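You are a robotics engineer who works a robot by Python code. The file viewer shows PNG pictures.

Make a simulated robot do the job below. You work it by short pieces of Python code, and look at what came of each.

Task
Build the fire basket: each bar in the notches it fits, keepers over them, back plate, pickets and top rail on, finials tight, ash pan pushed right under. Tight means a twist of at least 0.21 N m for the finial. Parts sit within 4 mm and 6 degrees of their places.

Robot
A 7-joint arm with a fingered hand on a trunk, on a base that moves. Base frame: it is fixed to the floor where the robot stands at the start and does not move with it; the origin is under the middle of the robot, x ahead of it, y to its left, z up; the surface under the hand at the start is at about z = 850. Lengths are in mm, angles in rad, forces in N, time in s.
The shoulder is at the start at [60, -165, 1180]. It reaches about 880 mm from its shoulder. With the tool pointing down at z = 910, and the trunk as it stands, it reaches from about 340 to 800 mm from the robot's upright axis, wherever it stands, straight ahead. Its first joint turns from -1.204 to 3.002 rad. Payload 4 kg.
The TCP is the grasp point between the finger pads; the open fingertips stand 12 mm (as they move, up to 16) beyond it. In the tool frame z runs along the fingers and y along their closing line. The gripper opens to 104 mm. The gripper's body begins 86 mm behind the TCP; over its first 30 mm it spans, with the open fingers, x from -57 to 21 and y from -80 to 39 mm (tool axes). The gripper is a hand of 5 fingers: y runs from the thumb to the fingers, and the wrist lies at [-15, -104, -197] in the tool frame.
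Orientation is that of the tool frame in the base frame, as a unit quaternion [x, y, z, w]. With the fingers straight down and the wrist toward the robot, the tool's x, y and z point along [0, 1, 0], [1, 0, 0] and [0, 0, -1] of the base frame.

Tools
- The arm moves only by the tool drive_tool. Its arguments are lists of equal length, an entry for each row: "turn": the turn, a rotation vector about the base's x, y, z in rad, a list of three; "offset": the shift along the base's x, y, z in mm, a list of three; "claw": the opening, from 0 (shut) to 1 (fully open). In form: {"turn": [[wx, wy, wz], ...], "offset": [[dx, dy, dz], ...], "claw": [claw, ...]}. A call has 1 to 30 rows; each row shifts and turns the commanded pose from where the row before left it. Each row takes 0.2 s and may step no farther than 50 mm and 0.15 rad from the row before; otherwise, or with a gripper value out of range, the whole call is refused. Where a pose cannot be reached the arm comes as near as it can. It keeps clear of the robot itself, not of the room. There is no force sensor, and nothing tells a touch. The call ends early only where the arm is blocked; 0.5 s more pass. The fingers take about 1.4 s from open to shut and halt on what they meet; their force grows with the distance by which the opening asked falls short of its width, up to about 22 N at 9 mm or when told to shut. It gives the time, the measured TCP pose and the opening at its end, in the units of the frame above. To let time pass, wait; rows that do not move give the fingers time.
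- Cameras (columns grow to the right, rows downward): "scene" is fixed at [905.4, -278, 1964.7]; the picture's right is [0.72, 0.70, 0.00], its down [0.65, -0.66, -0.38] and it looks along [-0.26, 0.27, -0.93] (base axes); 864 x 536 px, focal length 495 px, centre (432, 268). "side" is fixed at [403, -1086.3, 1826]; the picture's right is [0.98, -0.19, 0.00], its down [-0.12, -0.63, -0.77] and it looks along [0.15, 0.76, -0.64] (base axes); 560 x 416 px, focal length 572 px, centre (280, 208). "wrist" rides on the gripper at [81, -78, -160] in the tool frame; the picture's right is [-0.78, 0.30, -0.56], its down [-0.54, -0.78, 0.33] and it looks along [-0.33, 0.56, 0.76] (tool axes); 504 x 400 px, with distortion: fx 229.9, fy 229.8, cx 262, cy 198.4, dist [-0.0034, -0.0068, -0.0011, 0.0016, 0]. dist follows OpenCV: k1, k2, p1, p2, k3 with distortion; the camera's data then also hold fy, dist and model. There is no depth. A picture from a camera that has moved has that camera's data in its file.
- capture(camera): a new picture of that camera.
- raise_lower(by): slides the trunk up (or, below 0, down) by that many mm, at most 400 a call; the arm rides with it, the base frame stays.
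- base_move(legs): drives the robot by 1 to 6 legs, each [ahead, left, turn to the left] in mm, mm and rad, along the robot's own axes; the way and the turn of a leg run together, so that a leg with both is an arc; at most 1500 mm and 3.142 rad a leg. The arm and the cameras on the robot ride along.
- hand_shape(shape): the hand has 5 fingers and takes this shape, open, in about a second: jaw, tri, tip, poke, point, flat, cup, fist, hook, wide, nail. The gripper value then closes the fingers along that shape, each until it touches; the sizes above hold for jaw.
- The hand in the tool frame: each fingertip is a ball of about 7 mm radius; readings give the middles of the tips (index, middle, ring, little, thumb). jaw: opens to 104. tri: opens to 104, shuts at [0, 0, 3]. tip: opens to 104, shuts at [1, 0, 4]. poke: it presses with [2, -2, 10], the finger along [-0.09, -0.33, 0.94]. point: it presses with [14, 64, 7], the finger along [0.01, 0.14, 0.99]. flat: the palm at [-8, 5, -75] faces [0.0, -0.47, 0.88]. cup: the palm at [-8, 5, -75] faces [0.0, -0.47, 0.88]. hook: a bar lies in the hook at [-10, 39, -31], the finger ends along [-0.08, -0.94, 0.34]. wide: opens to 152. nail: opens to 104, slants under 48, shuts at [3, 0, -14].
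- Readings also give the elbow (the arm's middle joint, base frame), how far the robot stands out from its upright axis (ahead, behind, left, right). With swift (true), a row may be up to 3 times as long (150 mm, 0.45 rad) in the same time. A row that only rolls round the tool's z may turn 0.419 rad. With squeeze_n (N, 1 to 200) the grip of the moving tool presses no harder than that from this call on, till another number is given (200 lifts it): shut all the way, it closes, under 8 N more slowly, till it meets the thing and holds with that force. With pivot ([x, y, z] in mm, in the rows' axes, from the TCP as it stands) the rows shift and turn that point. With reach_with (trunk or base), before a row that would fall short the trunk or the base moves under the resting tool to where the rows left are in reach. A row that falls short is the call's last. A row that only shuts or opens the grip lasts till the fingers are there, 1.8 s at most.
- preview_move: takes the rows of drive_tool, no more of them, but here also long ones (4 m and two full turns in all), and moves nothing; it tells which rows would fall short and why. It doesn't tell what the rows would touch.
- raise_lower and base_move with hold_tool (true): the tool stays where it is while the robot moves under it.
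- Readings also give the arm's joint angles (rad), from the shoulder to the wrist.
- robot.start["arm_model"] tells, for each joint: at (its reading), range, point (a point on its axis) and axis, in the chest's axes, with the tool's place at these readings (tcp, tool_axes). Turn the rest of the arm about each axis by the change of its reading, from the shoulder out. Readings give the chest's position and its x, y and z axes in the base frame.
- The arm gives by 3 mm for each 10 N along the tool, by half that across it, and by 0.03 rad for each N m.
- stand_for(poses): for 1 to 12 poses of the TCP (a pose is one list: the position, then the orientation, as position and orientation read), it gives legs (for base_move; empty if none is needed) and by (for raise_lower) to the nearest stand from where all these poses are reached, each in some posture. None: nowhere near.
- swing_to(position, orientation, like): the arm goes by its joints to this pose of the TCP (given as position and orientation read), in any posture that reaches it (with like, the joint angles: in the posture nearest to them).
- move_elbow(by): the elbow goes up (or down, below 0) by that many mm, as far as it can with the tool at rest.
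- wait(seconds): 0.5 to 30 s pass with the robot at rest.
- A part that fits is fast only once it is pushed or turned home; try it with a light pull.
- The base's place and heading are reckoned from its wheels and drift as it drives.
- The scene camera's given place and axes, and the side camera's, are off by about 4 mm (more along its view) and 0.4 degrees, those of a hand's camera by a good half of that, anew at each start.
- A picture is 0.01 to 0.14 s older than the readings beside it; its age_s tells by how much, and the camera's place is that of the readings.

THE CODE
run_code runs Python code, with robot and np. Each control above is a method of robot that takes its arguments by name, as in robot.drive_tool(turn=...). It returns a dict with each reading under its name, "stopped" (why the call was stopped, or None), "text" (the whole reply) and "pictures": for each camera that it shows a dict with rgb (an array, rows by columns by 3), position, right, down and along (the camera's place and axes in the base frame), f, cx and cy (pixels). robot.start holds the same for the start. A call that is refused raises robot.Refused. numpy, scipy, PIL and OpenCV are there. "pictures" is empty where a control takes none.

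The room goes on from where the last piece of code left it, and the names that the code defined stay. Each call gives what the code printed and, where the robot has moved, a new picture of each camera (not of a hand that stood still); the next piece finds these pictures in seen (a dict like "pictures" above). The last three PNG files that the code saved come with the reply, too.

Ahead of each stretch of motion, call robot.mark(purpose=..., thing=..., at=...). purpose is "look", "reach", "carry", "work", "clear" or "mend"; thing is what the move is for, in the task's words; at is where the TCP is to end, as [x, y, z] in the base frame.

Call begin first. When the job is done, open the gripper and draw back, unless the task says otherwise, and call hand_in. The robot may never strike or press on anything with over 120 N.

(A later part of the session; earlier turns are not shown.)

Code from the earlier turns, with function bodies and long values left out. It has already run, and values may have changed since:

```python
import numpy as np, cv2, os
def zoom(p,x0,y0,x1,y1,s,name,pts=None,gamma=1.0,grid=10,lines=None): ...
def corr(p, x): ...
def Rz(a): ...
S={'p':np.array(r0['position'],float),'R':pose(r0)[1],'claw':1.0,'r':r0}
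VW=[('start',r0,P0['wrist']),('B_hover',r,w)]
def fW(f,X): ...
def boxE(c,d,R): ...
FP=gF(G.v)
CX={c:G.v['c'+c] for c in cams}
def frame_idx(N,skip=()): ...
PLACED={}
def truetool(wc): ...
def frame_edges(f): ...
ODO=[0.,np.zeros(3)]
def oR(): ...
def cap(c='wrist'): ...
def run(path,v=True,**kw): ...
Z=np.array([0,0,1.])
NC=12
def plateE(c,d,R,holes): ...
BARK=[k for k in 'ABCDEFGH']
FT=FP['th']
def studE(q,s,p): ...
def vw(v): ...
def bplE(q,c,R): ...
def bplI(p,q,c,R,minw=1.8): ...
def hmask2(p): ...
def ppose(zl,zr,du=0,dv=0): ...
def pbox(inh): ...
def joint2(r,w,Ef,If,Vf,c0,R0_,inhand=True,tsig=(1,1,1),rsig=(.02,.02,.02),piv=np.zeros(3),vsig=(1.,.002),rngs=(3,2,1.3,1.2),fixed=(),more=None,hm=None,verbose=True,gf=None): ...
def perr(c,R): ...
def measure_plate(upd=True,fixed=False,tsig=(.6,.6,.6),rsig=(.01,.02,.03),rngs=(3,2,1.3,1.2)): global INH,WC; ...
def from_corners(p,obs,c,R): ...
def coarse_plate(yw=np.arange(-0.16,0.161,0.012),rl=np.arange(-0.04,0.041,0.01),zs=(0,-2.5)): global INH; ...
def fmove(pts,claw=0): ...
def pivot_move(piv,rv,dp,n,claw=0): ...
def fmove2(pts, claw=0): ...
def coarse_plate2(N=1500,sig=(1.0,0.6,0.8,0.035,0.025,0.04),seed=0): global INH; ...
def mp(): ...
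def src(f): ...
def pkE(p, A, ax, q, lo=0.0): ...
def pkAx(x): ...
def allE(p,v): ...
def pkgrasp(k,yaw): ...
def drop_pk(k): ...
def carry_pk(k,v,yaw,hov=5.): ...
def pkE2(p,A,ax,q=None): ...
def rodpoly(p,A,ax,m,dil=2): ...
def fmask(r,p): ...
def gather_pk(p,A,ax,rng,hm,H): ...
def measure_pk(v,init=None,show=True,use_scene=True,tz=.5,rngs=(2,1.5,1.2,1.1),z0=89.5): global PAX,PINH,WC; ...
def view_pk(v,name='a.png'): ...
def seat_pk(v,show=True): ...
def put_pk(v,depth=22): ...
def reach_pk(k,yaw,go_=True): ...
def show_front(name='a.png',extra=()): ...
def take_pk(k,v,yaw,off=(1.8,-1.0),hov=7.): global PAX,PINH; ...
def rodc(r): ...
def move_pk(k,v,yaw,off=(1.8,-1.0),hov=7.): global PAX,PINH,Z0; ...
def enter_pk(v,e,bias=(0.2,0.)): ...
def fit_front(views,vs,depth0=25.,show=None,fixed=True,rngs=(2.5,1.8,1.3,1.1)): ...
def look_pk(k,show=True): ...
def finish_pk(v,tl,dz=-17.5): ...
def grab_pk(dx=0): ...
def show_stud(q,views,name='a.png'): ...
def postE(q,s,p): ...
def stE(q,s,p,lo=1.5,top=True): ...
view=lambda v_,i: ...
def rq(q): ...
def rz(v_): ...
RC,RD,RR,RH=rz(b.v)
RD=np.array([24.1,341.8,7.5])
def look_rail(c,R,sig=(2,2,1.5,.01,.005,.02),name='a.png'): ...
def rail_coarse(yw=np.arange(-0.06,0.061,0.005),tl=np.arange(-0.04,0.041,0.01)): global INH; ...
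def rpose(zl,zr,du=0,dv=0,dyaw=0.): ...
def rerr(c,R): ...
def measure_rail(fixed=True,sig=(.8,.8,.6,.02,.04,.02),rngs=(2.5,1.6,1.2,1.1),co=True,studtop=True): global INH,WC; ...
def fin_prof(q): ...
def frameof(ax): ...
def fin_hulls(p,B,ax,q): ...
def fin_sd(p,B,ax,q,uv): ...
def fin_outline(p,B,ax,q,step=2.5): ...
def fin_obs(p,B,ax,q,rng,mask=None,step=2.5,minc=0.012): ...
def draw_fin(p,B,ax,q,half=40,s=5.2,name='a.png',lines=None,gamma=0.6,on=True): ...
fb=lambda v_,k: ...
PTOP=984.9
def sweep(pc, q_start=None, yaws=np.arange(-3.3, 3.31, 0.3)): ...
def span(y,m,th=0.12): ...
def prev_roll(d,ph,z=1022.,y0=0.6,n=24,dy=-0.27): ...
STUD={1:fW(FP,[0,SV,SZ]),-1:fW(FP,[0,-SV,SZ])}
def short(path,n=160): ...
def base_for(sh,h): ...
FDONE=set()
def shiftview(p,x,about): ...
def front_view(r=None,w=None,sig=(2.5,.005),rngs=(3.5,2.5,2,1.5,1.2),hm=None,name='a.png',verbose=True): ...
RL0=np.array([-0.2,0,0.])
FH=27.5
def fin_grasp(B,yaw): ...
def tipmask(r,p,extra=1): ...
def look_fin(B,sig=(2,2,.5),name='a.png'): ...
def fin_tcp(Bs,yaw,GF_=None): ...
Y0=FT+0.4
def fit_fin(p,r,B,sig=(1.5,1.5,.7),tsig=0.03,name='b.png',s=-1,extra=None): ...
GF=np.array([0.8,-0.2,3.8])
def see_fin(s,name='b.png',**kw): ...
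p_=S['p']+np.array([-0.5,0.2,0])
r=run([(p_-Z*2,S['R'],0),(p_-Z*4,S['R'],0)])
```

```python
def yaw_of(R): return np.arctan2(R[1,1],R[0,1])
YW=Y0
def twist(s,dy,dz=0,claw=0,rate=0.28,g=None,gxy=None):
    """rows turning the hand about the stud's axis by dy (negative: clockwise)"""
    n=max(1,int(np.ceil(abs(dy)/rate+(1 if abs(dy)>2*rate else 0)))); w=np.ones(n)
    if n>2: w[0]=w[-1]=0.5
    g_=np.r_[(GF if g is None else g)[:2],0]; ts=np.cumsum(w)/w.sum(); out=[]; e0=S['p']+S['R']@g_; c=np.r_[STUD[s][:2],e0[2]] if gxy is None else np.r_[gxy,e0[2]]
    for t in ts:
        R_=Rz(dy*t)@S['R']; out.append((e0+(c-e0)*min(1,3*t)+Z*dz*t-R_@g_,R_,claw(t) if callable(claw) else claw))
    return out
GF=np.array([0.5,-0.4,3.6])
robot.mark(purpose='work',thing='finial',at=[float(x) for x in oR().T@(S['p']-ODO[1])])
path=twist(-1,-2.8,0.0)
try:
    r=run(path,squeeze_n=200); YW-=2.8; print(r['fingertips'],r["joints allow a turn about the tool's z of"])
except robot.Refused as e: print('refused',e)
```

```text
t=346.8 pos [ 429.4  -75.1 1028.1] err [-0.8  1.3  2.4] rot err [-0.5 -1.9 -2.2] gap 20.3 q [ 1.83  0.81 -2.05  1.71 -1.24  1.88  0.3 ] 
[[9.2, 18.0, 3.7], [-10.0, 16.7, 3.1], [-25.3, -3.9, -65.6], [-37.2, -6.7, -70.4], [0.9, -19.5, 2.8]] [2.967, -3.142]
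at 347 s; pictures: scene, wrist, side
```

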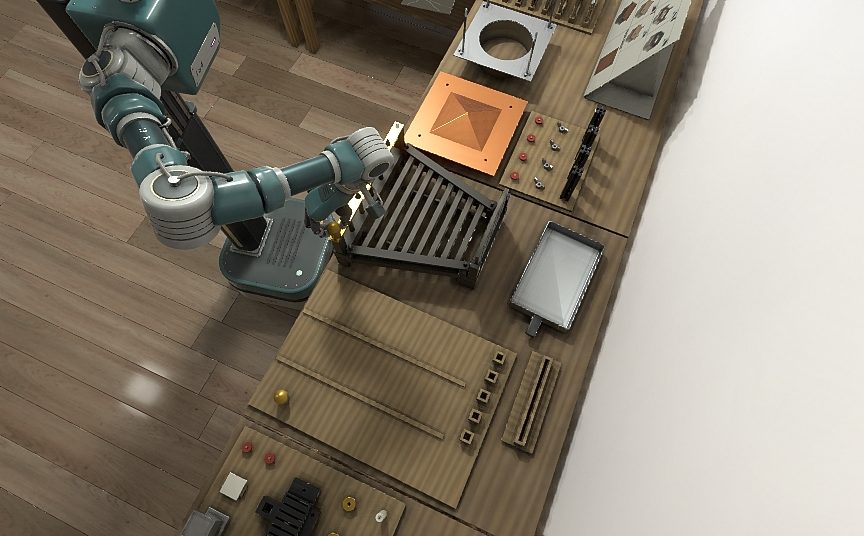

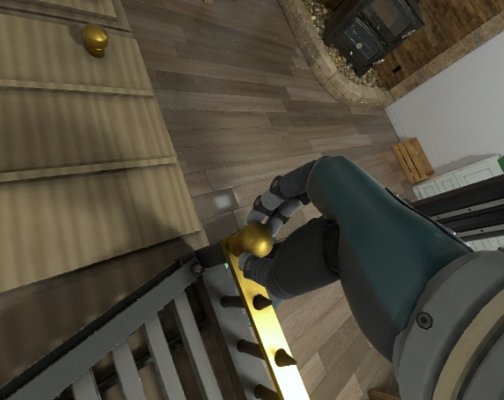

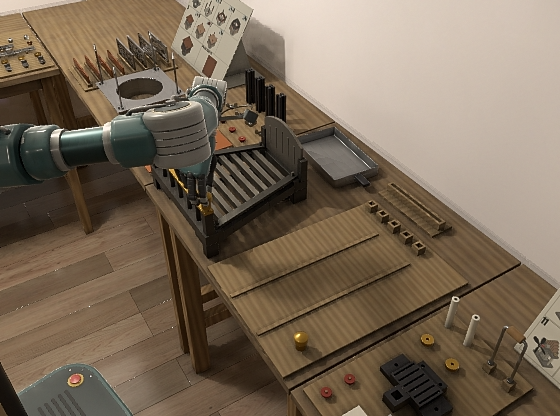

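```python
path=twist(-1,-2.85,-0.3); print(short(path))
r=run(path); YW-=2.85; print(r['fingertips'],r["joints allow a turn about the tool's z of"])
Bf,ax,p=see_fin(-1)
```

```text
None
t=349.7 pos [ 432.   -76.7 1027.6] err [ 0.6 -0.7  2.2] rot err [ 3.8 -2.3 -3.9] gap 19.8 q [ 1.98  1.48 -2.12  2.09 -1.43  0.8   2.83] 
[[10.3, 16.0, 4.1], [-7.8, 15.4, 2.8], [-25.3, -3.9, -65.6], [-37.2, -6.7, -70.4], [0.4, -19.6, 2.4]] [0.0, -5.934]
tcp true [-0.99  7.35 21.52] true-read [-2.41  7.38  0.2 ]
n 32 rms 0.34 head in tool [ 0.78 -1.19  3.42] ax [ 0.014 -0.012  1.   ] sd [0.4  0.29 0.61] [0.011 0.011] base-stud [-2.34  6.67 -9.4 ]
at 350 s; pictures: scene, wrist, side, b.png
```

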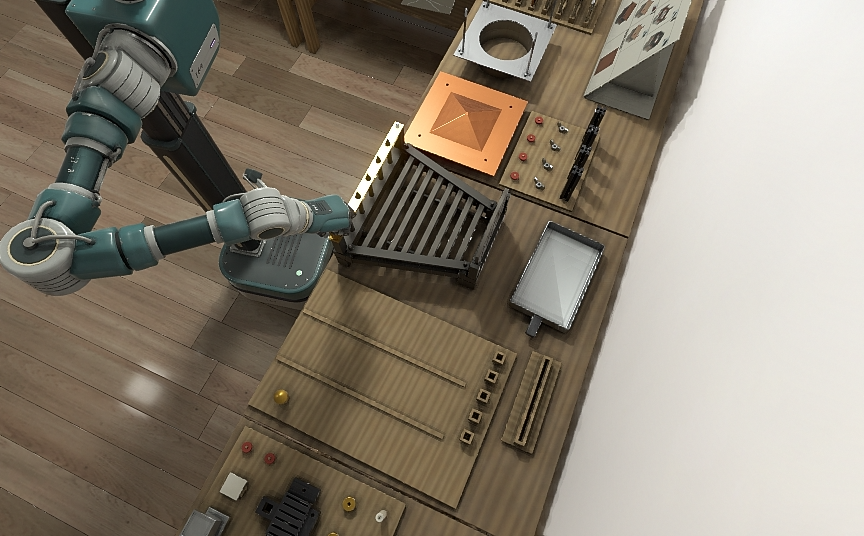

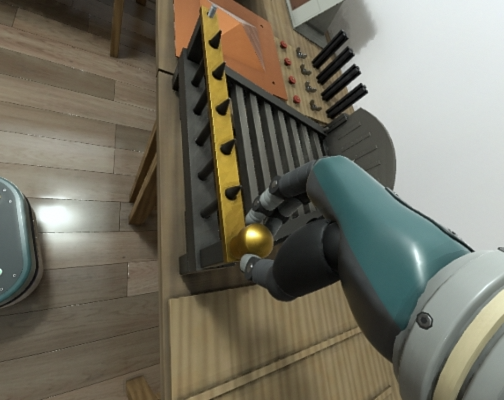

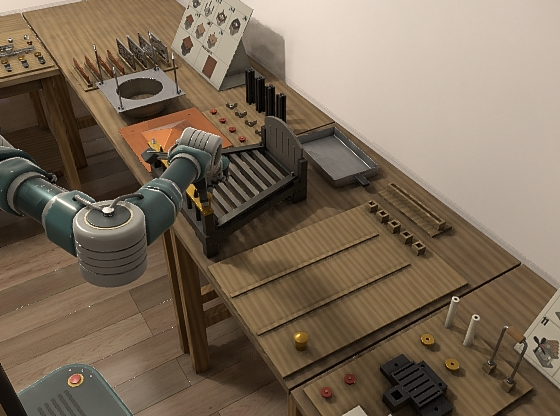

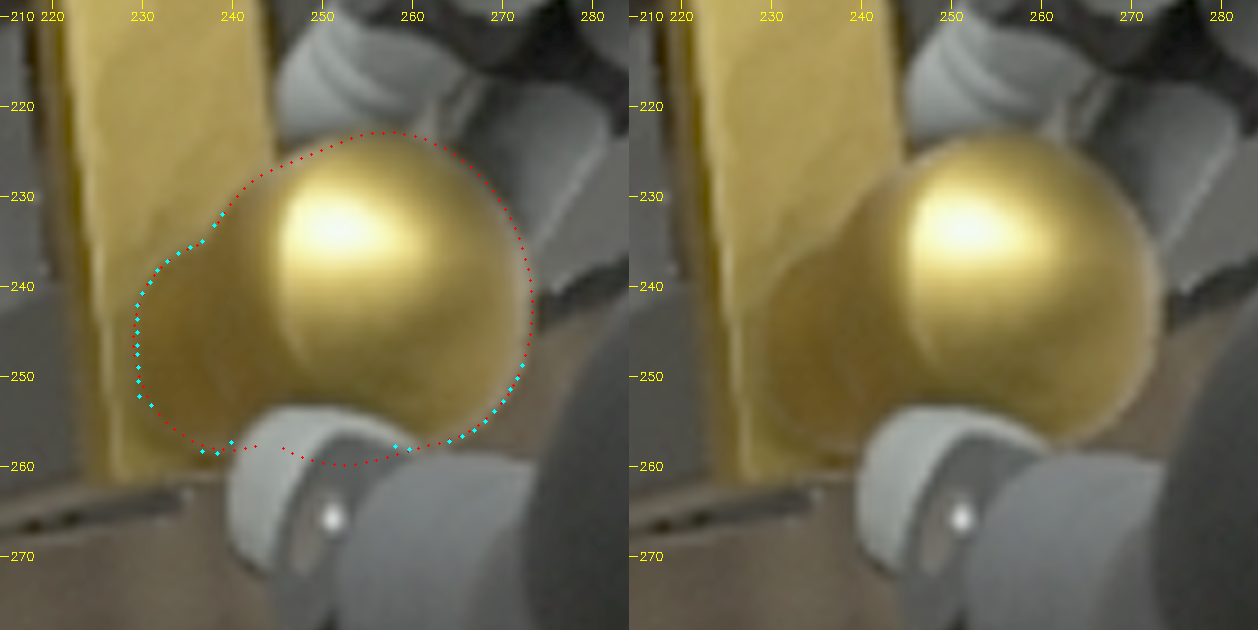

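```python
nm,r_,w=VW[-1]; p=corr(w,CX['wrist'])
E0,N=frame_edges(FP)
rl=(fW(FP,[RL0[0],RL0[1],PTOP+3.8]),RD,Rz(FT+RL0[2]),RH)
ls=list(plateE(*rl)[:12+7*NC])+list(E0[[j for j in frame_idx(N,()) if N[j][0] not in('near','far','end','hole')]])+[e for k in BARK for e in boxE(*PLACED[k])]
zoom(p,150,0,400,300,4,'a.png',gamma=0.6,grid=20,lines=[x for x in ls if min((x-p['position'])@p['along'])>30])
sc=cap('scene')[0]; ps=corr(sc,CX['scene']); zoom(ps,310,100,530,300,5,'b.png',gamma=0.6,grid=20,lines=ls)
```

```text
at 350 s; pictures: a.png, b.png
```

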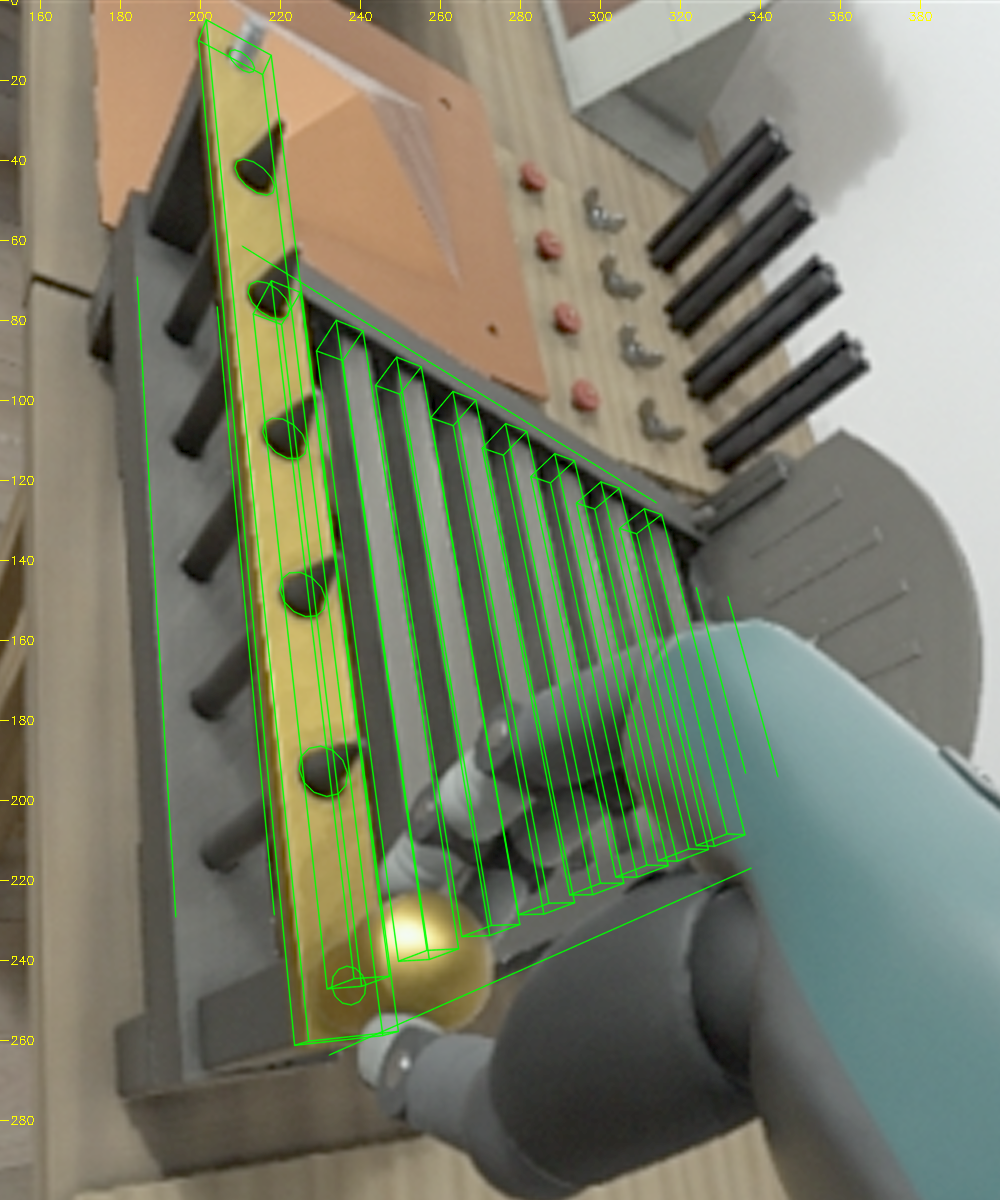

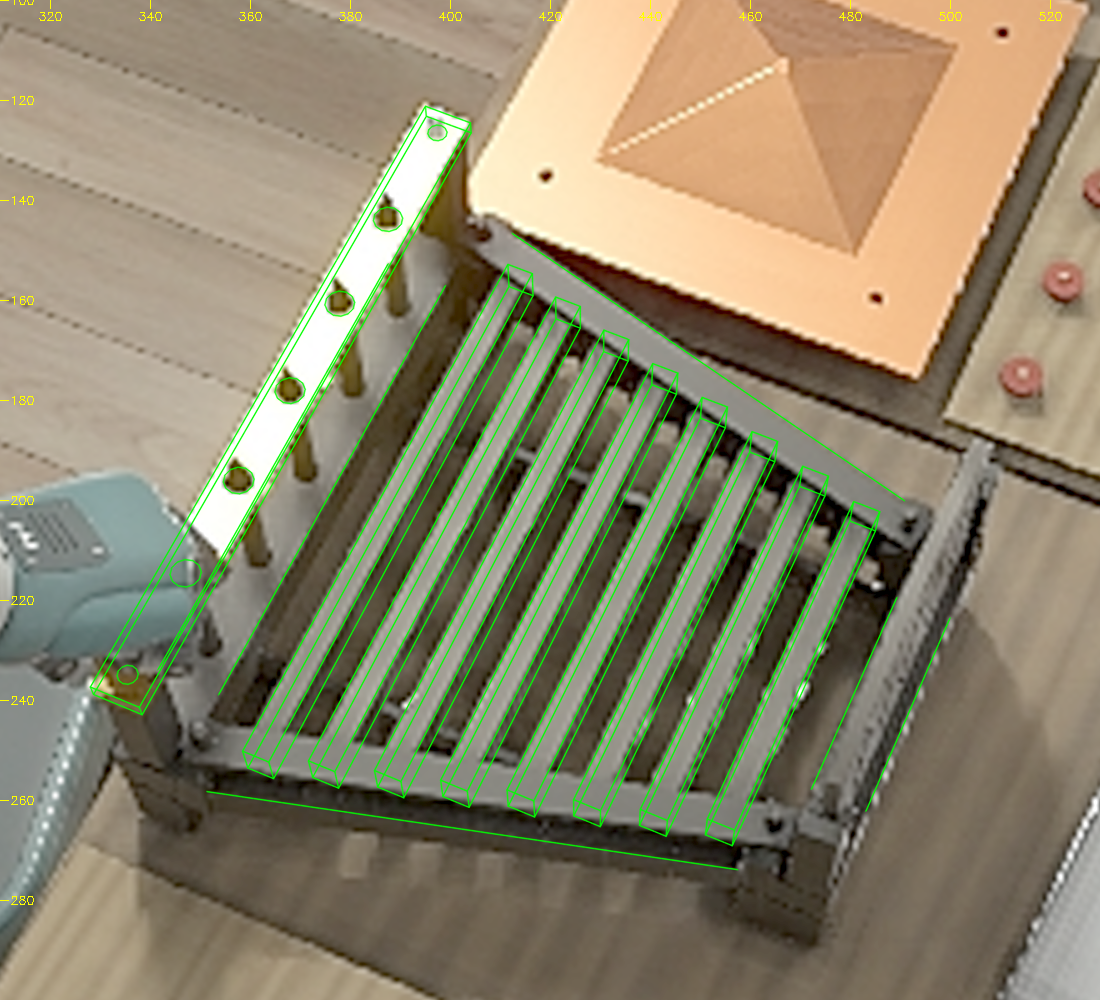

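```python
def see_fin(s,name='b.png',**kw):
    r=S['r']; p,p0,p1,dth=front_view(name=None,verbose=False,sig=(0.4,.002),rngs=(1.8,1.5,1.5,1.2)); pm,Rm=truetool(p); Bg=pm+Rm@GF-Z*FH
    print('tcp true',np.round(pm-STUD[s],2),'true-read',np.round(p1-p0,2))
    def ex(B,ax): return np.r_[(B-STUD[s])[:2]/0.25,ax[:2]/0.008]
    return fit_fin(p,r,Bg,s=s,name=name,extra=ex,**kw)+(p,)
FDONE.add(-1)
Bf,ax,p=see_fin(-1)
GF=np.array([0.2,-0.3,3.6])
r=run([(S['p'],S['R'],0.5)])
path=twist(-1,Y0+0.1-YW,1.8,claw=lambda t:0.5 if t<0.9 else 0.4,rate=0.36); print(len(path),short(path))
r=run(path); YW=Y0+0.1; print(r['fingertips'],r["joints allow a turn about the tool's z of"])
Bf,ax,p=see_fin(-1)
```

```text
tcp true [ 1.7  -0.08 21.5 ] true-read [ 0.27 -0.05  0.17]
n 32 rms 0.19 head in tool [ 0.97 -1.1   3.11] ax [ 0.007 -0.011  1.   ] sd [0.27 0.25 0.43] [0.007 0.008] base-stud [ 0.38 -0.66 -9.12]
t=351.4 pos [ 430.   -77.  1024.7] err [-1.4 -1.  -0.7] rot err [ 1.6 -4.2 -1.9] gap 52.1 q [ 1.98  1.48 -2.12  2.09 -1.43  0.8   2.83] 
17 None
t=355.2 pos [ 429.6  -74.6 1028.2] err [-1.6  1.6  1. ] rot err [-3.8  1.4  0.7] gap 42.0 q [ 2.    1.49 -2.14  2.27 -2.    0.88 -2.52] 
[[8.7, 27.2, 3.6], [-8.5, 28.0, 4.0], [-25.1, -6.7, -55.1], [-36.0, -8.2, -62.2], [0.1, -28.0, 2.4]] [5.76, -0.175]
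tcp true [-0.11  2.26 22.35] true-read [0.96 0.4  0.18]
n 56 rms 0.27 head in tool [-1.1  -1.87  3.88] ax [-0.011  0.002  1.   ] sd [0.29 0.07 0.36] [0.008 0.005] base-stud [-0.18  0.07 -9.02]
at 355 s; pictures: scene, wrist, side, b.png
```

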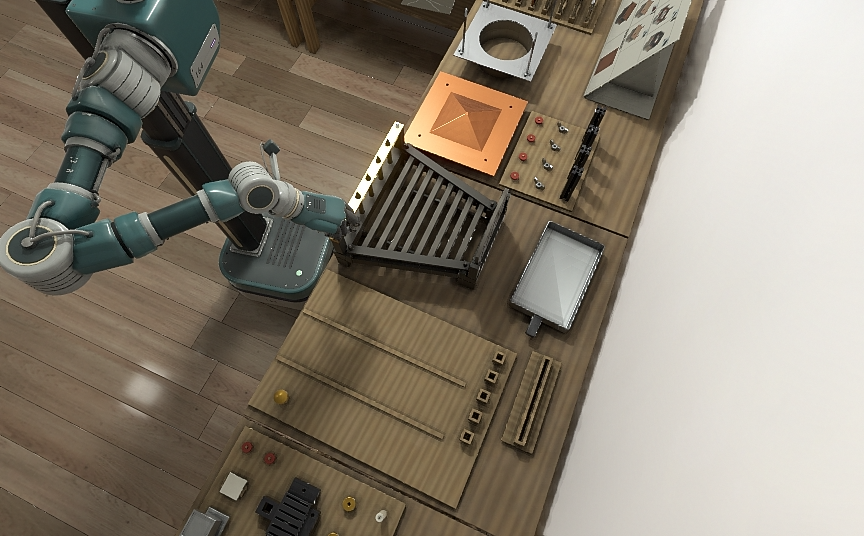

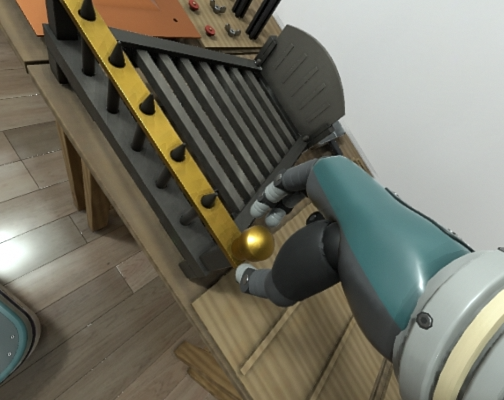

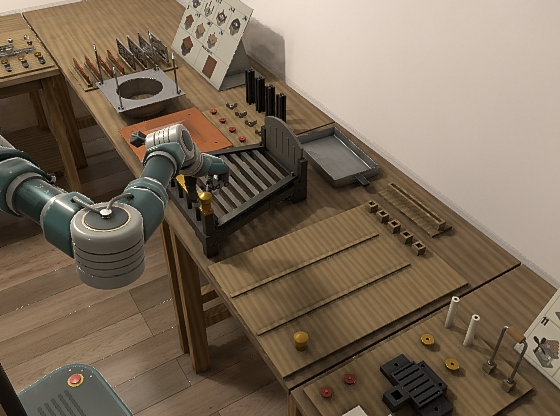

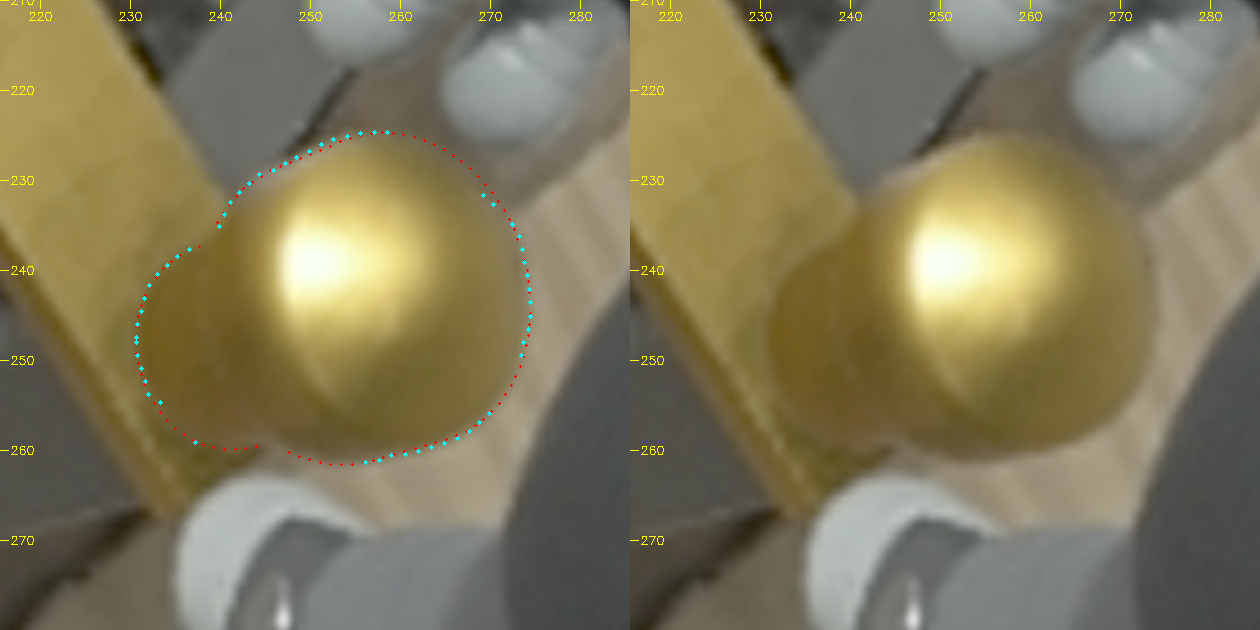

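```python
p_=S['p']+np.array([0.3,-1.5,0])
r=run([(p_,S['R'],0.0)]); print(r['fingertips'])
Bf,ax,p=see_fin(-1,name=None)
path=twist(-1,-5.7,-2.5,rate=0.28); print(len(path),short(path))
r=run(path); YW-=5.7; print(r['fingertips'],r["joints allow a turn about the tool's z of"])
Bf,ax,p=see_fin(-1)
```

```text
t=355.9 pos [ 429.6  -77.5 1027.7] err [-1.9  0.2  0.5] rot err [ 2.6  1.2 -3. ] gap 30.8 q [ 2.    1.5  -2.14  2.27 -2.    0.88 -2.52] 
[[9.0, 20.0, 3.9], [-8.9, 21.7, 4.1], [-25.1, -6.7, -55.1], [-36.0, -8.2, -62.2], [-0.1, -23.4, 3.0]]
tcp true [ 0.35 -0.56 22.23] true-read [0.54 0.31 0.17]
n 44 rms 0.24 head in tool [ 0.1  -0.47  4.16] ax [-0.005 -0.008  1.   ] sd [0.28 0.1  0.36] [0.007 0.006] base-stud [ 0.1  -0.63 -9.44]
22 None
t=360.9 pos [ 431.   -76.4 1026.9] err [-0.1 -0.4  2.2] rot err [ 0.4  6.  -3.8] gap 19.5 q [ 1.83  1.47 -1.98  2.06 -1.38  0.82  2.75] 
[[8.4, 15.5, 3.8], [-8.9, 16.8, 3.4], [-24.8, -4.1, -65.6], [-37.5, -6.0, -70.3], [-2.1, -20.0, 3.4]] [0.0, -5.934]
tcp true [-0.1   0.74 21.47] true-read [ 0.23  0.14 -0.22]
n 33 rms 0.23 head in tool [-0.53 -1.62  3.81] ax [ 0.004 -0.009  1.   ] sd [0.24 0.23 0.38] [0.006 0.008] base-stud [ 0.06 -0.67 -9.85]
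at 361 s; pictures: scene, wrist, side, b.png
```

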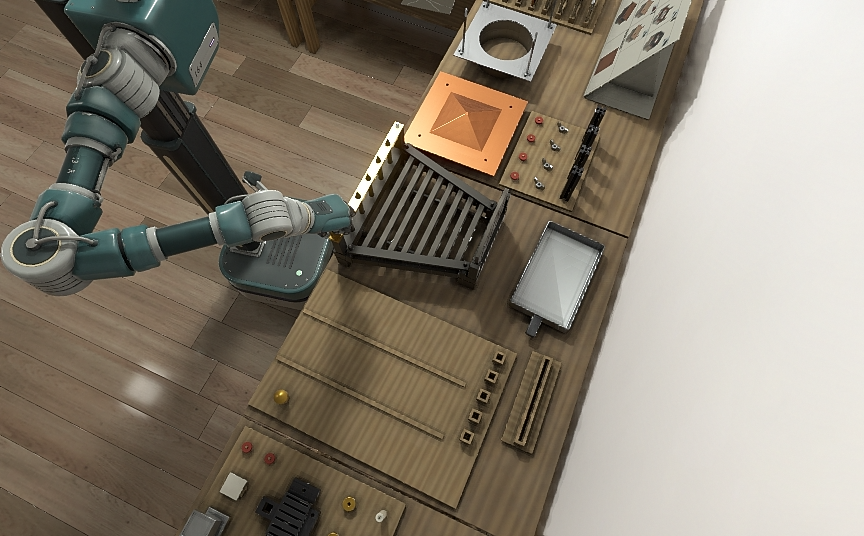

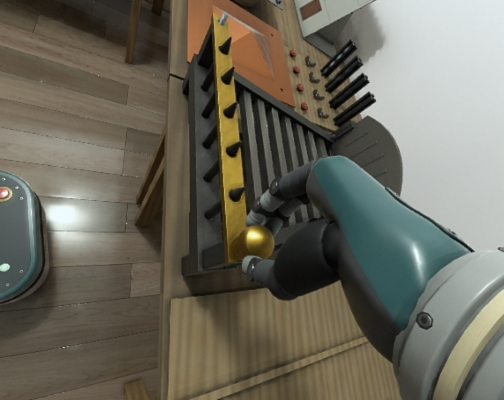

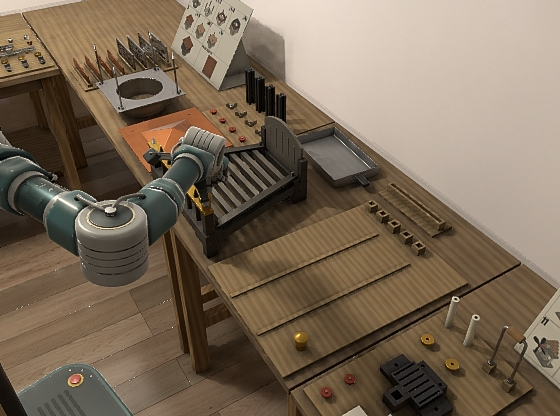

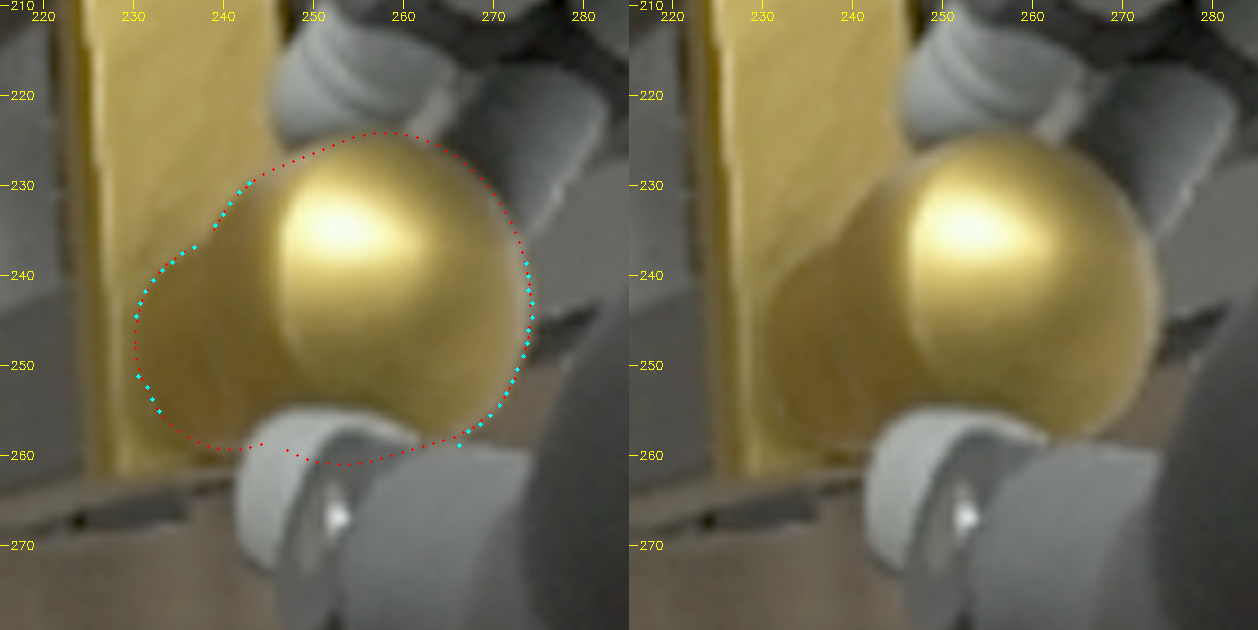

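```python
r=run([(S['p'],S['R'],0.5)])
path=twist(-1,Y0+0.1-YW,1.2,claw=lambda t:0.5 if t<0.9 else 0.4,rate=0.36,gxy=STUD[-1][:2]+[0.6,-1.2])
r=run(path); YW=Y0+0.1; print(r['fingertips'],r["joints allow a turn about the tool's z of"])
Bf,ax,p=see_fin(-1)
print([(i,VW[i][1]['clock'],VW[i][1]['finger_gap']) for i in range(len(VW)-12,len(VW))])
```

```text
t=362.6 pos [ 430.2  -74.4 1026.3] err [-0.9  1.6  1.6] rot err [ 4.  -0.3  2.2] gap 51.2 q [ 1.83  1.47 -1.98  2.06 -1.38  0.82  2.74] 
t=366.7 pos [ 432.2  -76.5 1027.3] err [0.4 0.9 1.4] rot err [ 1.9 -0.7 -1.2] gap 40.8 q [ 1.96  1.5  -2.12  2.26 -2.01  0.88 -2.52] 
[[9.5, 28.2, 3.5], [-8.6, 28.0, 3.7], [-25.6, -6.7, -55.9], [-36.0, -9.4, -61.9], [-0.4, -28.7, 3.2]] [5.76, -0.175]
tcp true [ 0.55  0.36 21.09] true-read [-0.39  0.01 -0.35]
n 71 rms 0.27 head in tool [ 0.07 -0.86  3.74] ax [-0.003  0.002  1.   ] sd [0.24 0.06 0.31] [0.006 0.004] base-stud [ 1.000e-02 -2.900e-01 -1.015e+01]
[(138, 337.1, 43.5), (139, 339.1, 24.7), (140, 341.7, 21.7), (141, 342.7, 21.4), (142, 343.4, 21.3), (143, 344.1, 21.3), (144, 349.7, 19.8), (145, 349.7, 19.8), (146, 355.2, 42.0), (147, 355.9, 30.8), (148, 360.9, 19.5), (149, 366.7, 40.8)]
at 367 s; pictures: scene, wrist, side, b.png
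```

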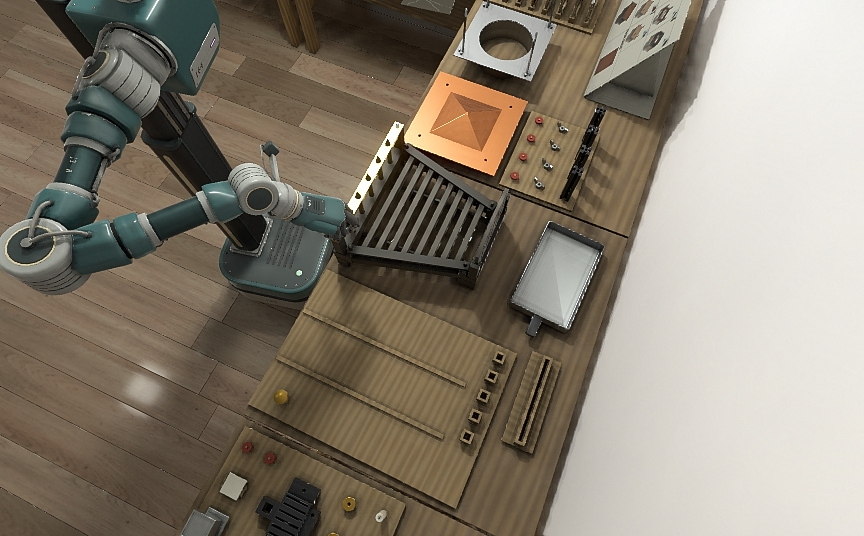

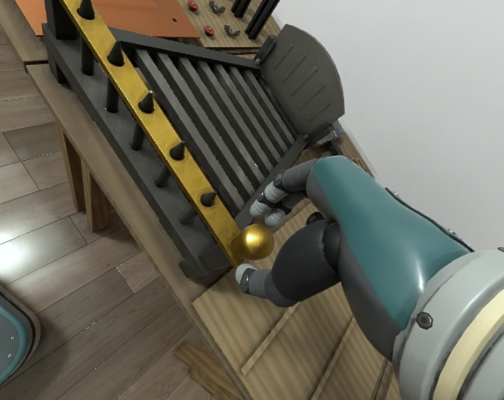

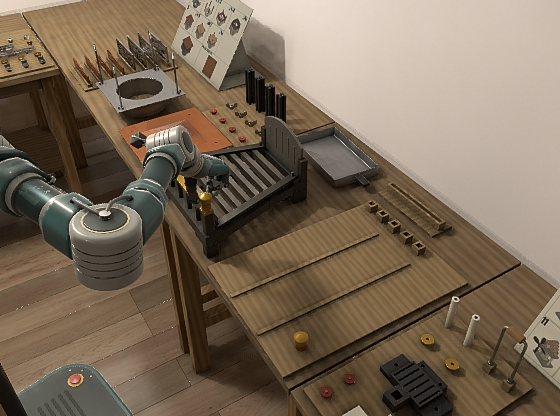

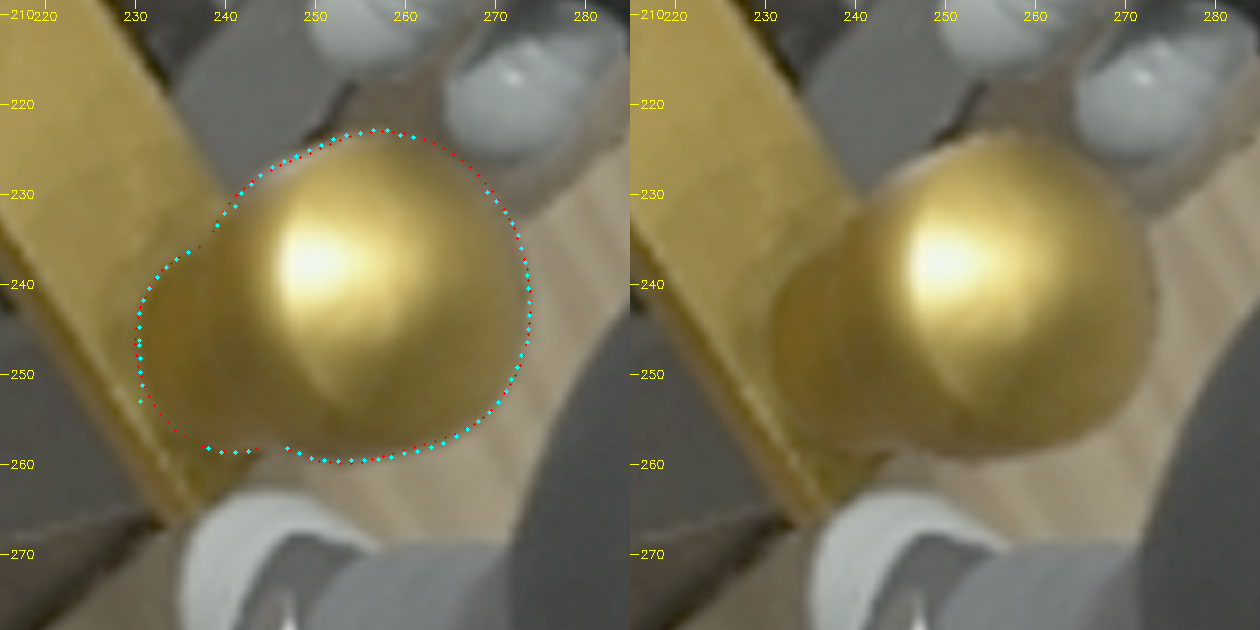

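```python
r=run([(S['p'],S['R'],0.0)]); print(r['fingertips'])
path=twist(-1,-5.7,-1.1,rate=0.3); 
r=run(path); YW-=5.7; print(r['fingertips'],r["joints allow a turn about the tool's z of"])
Bf,ax,p=see_fin(-1)
```

```text
t=368.2 pos [ 432.4  -76.9 1027.3] err [0.6 0.5 1.4] rot err [4.4 0.5 0.7] gap 19.0 q [ 1.96  1.5  -2.12  2.26 -2.01  0.88 -2.52] 
[[8.2, 17.5, 4.5], [-9.1, 17.2, 3.5], [-24.7, -6.8, -61.0], [-35.6, -8.1, -66.8], [-0.2, -18.3, 2.6]]
t=372.6 pos [ 431.6  -76.2 1026.4] err [ 0.5 -0.2  1.6] rot err [-1.6  6.1 -7.8] gap 18.7 q [ 1.87  1.47 -2.02  2.06 -1.38  0.82  2.76] 
[[8.5, 15.0, 3.7], [-9.3, 16.2, 2.5], [-24.8, -4.6, -65.2], [-36.6, -6.0, -70.4], [-1.4, -20.8, 2.4]] [0.0, -5.934]
tcp true [ 0.72  0.79 20.12] true-read [-0.04 -0.33 -0.25]
n 37 rms 0.25 head in tool [ 0.08 -1.82  3.68] ax [ 0.014 -0.002  1.   ] sd [0.26 0.23 0.4 ] [0.007 0.007] base-stud [ -0.    -0.96 -11.06]
at 373 s; pictures: scene, wrist, side, b.png
```

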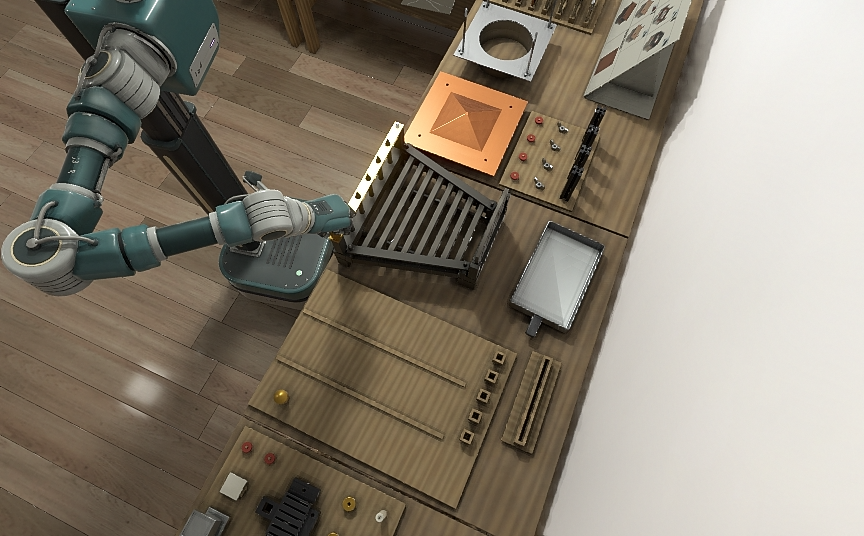

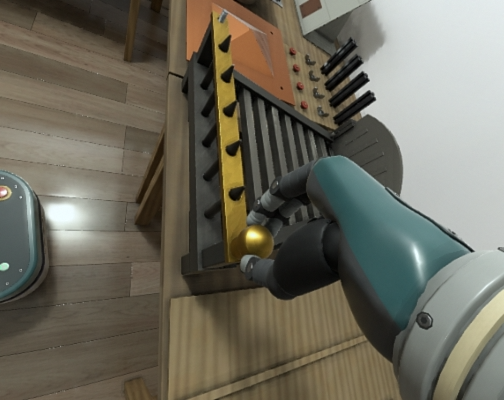

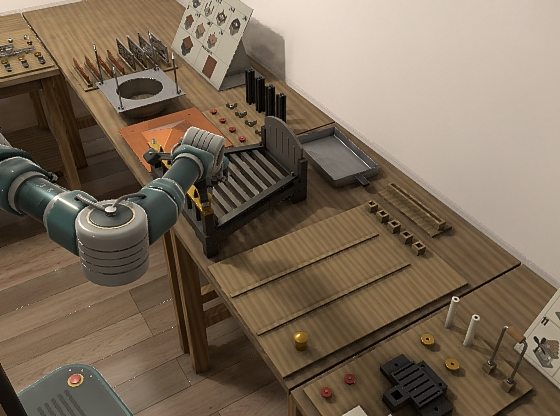

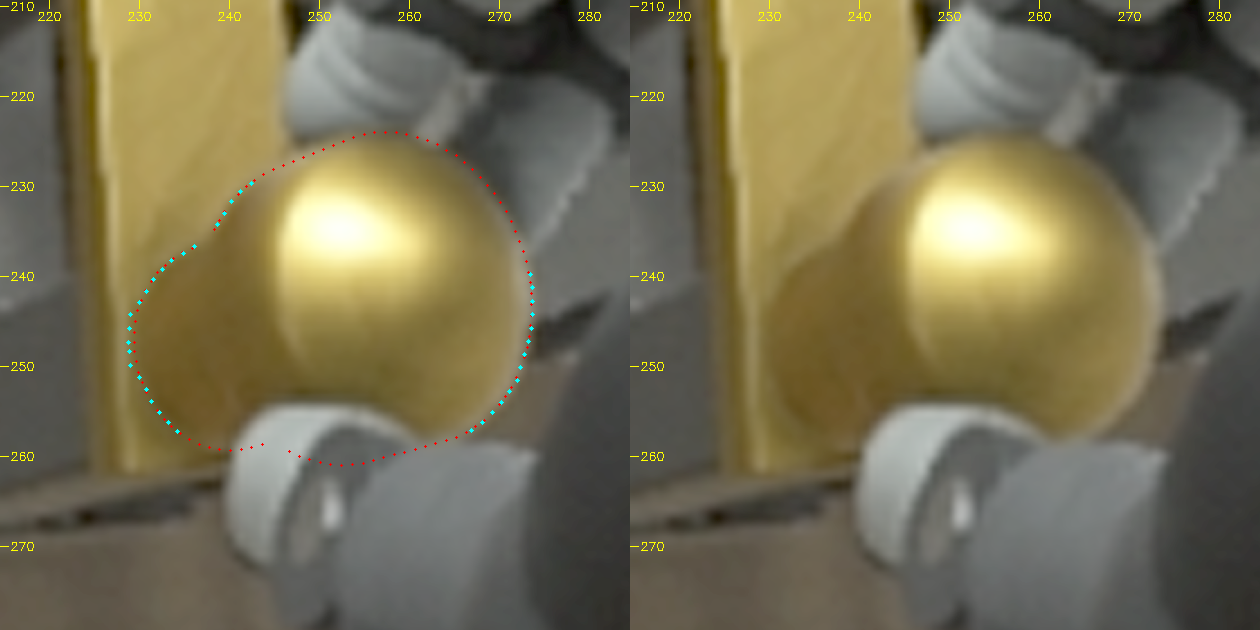

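```python
def back(s,y0,dz=0.0,off=(0.4,-0.9)):
    global YW
    run([(S['p'],S['R'],0.5)],v=False)
    r=run(twist(s,y0-YW,dz,claw=lambda t:0.5 if t<0.9 else 0.4,rate=0.36,gxy=STUD[s][:2]+off)); YW=y0
    return see_fin(s,name='a.png')
def stroke(s,dy,dz,rate=0.3):
    global YW
    r=run([(S['p'],S['R'],0.0)],v=False); print('grip',r['fingertips'][:2],r['fingertips'][4])
    r=run(twist(s,dy,dz,rate=rate)); YW+=dy; print('end',r['fingertips'][:2],r['fingertips'][4],r["joints allow a turn about the tool's z of"])
    return see_fin(s)
Bf,ax,p=back(-1,Y0+0.1,0.3)
Bf,ax,p=stroke(-1,-5.7,-1.1)
```

```text
t=378.2 pos [ 431.2  -74.9 1026. ] err [-0.4  2.2  0.9] rot err [ 3.1 -3.3  3.3] gap 42.1 q [ 1.94  1.49 -2.1   2.27 -2.02  0.87 -2.51] 
tcp true [ 0.49  1.23 20.12] true-read [-0.21 -0.35 -0.2 ]
n 62 rms 0.34 head in tool [-0.48 -1.72  4.07] ax [-0.008  0.001  1.   ] sd [0.27 0.07 0.33] [0.007 0.005] base-stud [ -0.04  -0.4  -11.46]
grip [[8.4, 16.8, 3.6], [-8.9, 16.3, 3.2]] [0.3, -19.9, 2.9]
t=384.0 pos [ 431.1  -75.9 1025.4] err [0.  0.1 1.4] rot err [-3.7  4.2 -3.8] gap 19.0 q [ 1.98  1.46 -2.13  2.06 -1.37  0.8   2.75] 
end [[8.1, 15.6, 4.3], [-9.5, 16.2, 4.1]] [-1.6, -19.5, 2.8] [0.0, -5.934]
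tcp true [-0.68  1.28 19.18] true-read [-0.5  -0.2  -0.13]
n 33 rms 0.19 head in tool [-1.21 -1.8   3.8 ] ax [ 0.008 -0.003  1.   ] sd [0.25 0.22 0.4 ] [0.007 0.007] base-stud [  0.04  -0.6  -12.12]
at 384 s; pictures: scene, wrist, side, a.png, b.png
```

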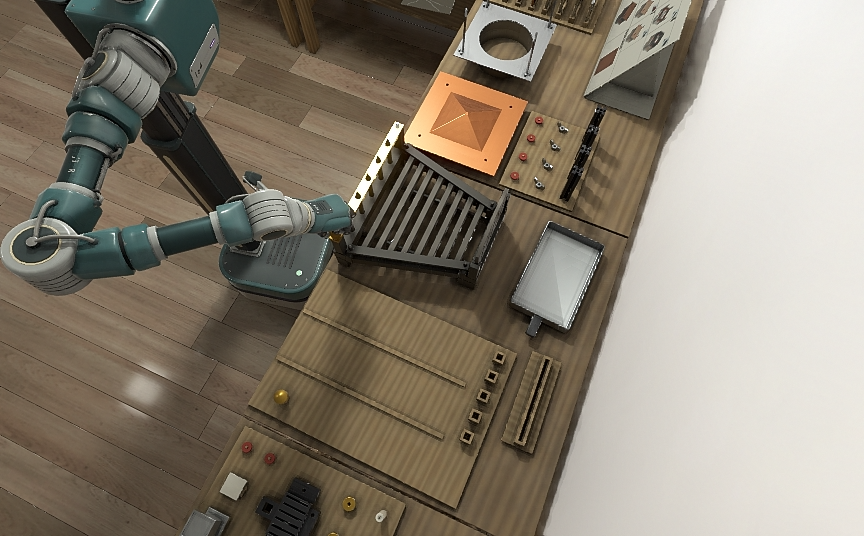

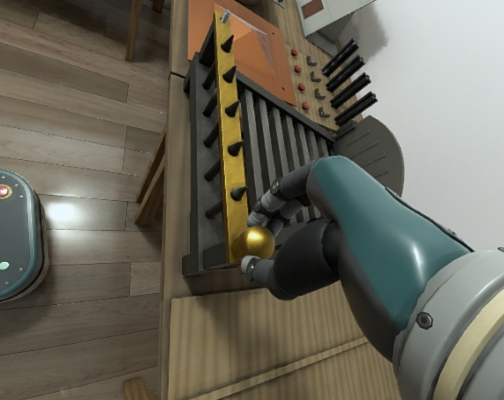

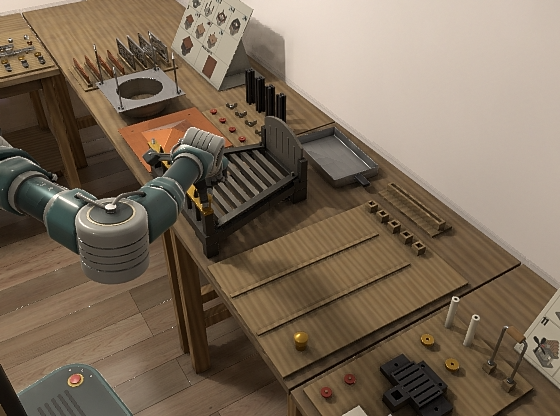

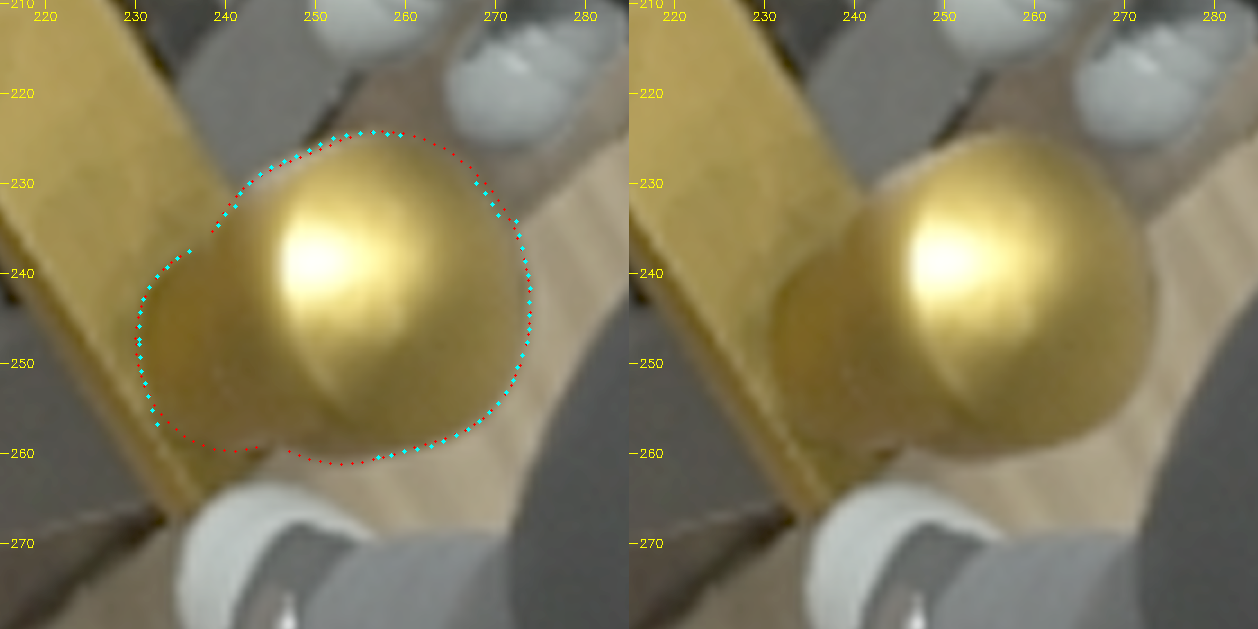

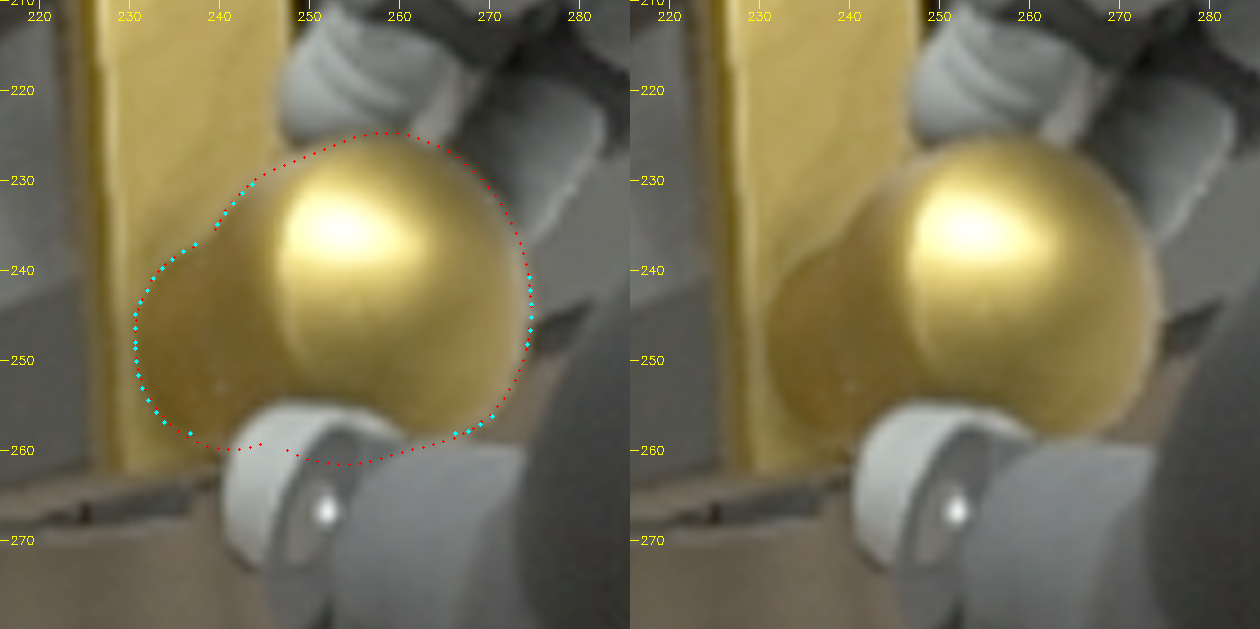

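```python
Bf,ax,p=back(-1,Y0+0.1,0.0)
def defl(r):
    t=np.array(r['fingertips']); return round((t[0,0]+t[1,0])/2-t[4,0],2)
r=run([(S['p'],S['R'],0.0)],v=False); print('grip',r['fingertips'][:2],r['fingertips'][4],defl(r))
for dy in (-2.0,-1.3,-1.2,-1.2):
    r=run(twist(-1,dy,dy*0.15,rate=0.3)); YW+=dy; print(round(YW-Y0-0.1,2),r['fingertips'][:2],r['fingertips'][4],defl(r))
    if defl(r)>3.5: break
Bf,ax,p=see_fin(-1)
```

```text
t=389.6 pos [ 430.4  -75.8 1023.9] err [-1.2  1.3 -0.1] rot err [ 1.2 -2.6  0.7] gap 41.7 q [ 1.91  1.49 -2.08  2.26 -2.03  0.87 -2.51] 
tcp true [ 0.81  0.62 17.75] true-read [0.69 0.21 0.  ]
n 69 rms 0.34 head in tool [ 0.06 -1.31  3.15] ax [-0.003  0.001  1.   ] sd [0.25 0.07 0.32] [0.006 0.005] base-stud [-1.00e-02 -3.50e-01 -1.29e+01]
grip [[8.0, 16.8, 4.0], [-8.9, 16.3, 4.5]] [0.2, -19.8, 3.2] -0.65
t=393.4 pos [ 430.   -75.9 1023.6] err [-0.8  0.7 -0.1] rot err [ 0.9 -3.9 -4.8] gap 19.8 q [ 1.87  0.86 -2.07  2.04 -1.72  1.87 -0.31] 
-2.0 [[9.5, 17.5, 3.5], [-8.9, 16.9, 4.9]] [-0.1, -19.2, 2.6] 0.4
t=395.1 pos [ 430.6  -76.9 1023.7] err [ 0.1 -0.6  0.2] rot err [ 0.8  1.8 -7.7] gap 18.7 q [ 1.81  0.85 -2.04  1.61 -1.08  1.83  0.57] 
-3.3 [[10.1, 16.1, 3.9], [-9.4, 15.7, 4.1]] [1.0, -20.0, 3.0] -0.65
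t=396.5 pos [ 430.7  -72.3 1022.7] err [ 0.   3.6 -0.6] rot err [-1.3  6.2 -0.7] gap 16.9 q [ 1.85  1.11 -2.06  1.65 -0.81  1.39  1.41] 
-4.5 [[9.1, 15.9, 3.8], [-9.0, 12.2, 3.1]] [-5.9, -18.6, 1.7] 5.95
tcp true [-0.39  4.77 17.69] true-read [-0.31  0.18  0.27]
n 29 rms 0.29 head in tool [ 3.14 -2.52  3.47] ax [0.002 0.001 1.   ] sd [0.18 0.31 0.48] [0.006 0.007] base-stud [  0.26   0.76 -13.28]
at 396 s; pictures: scene, wrist, side, a.png, b.png
```

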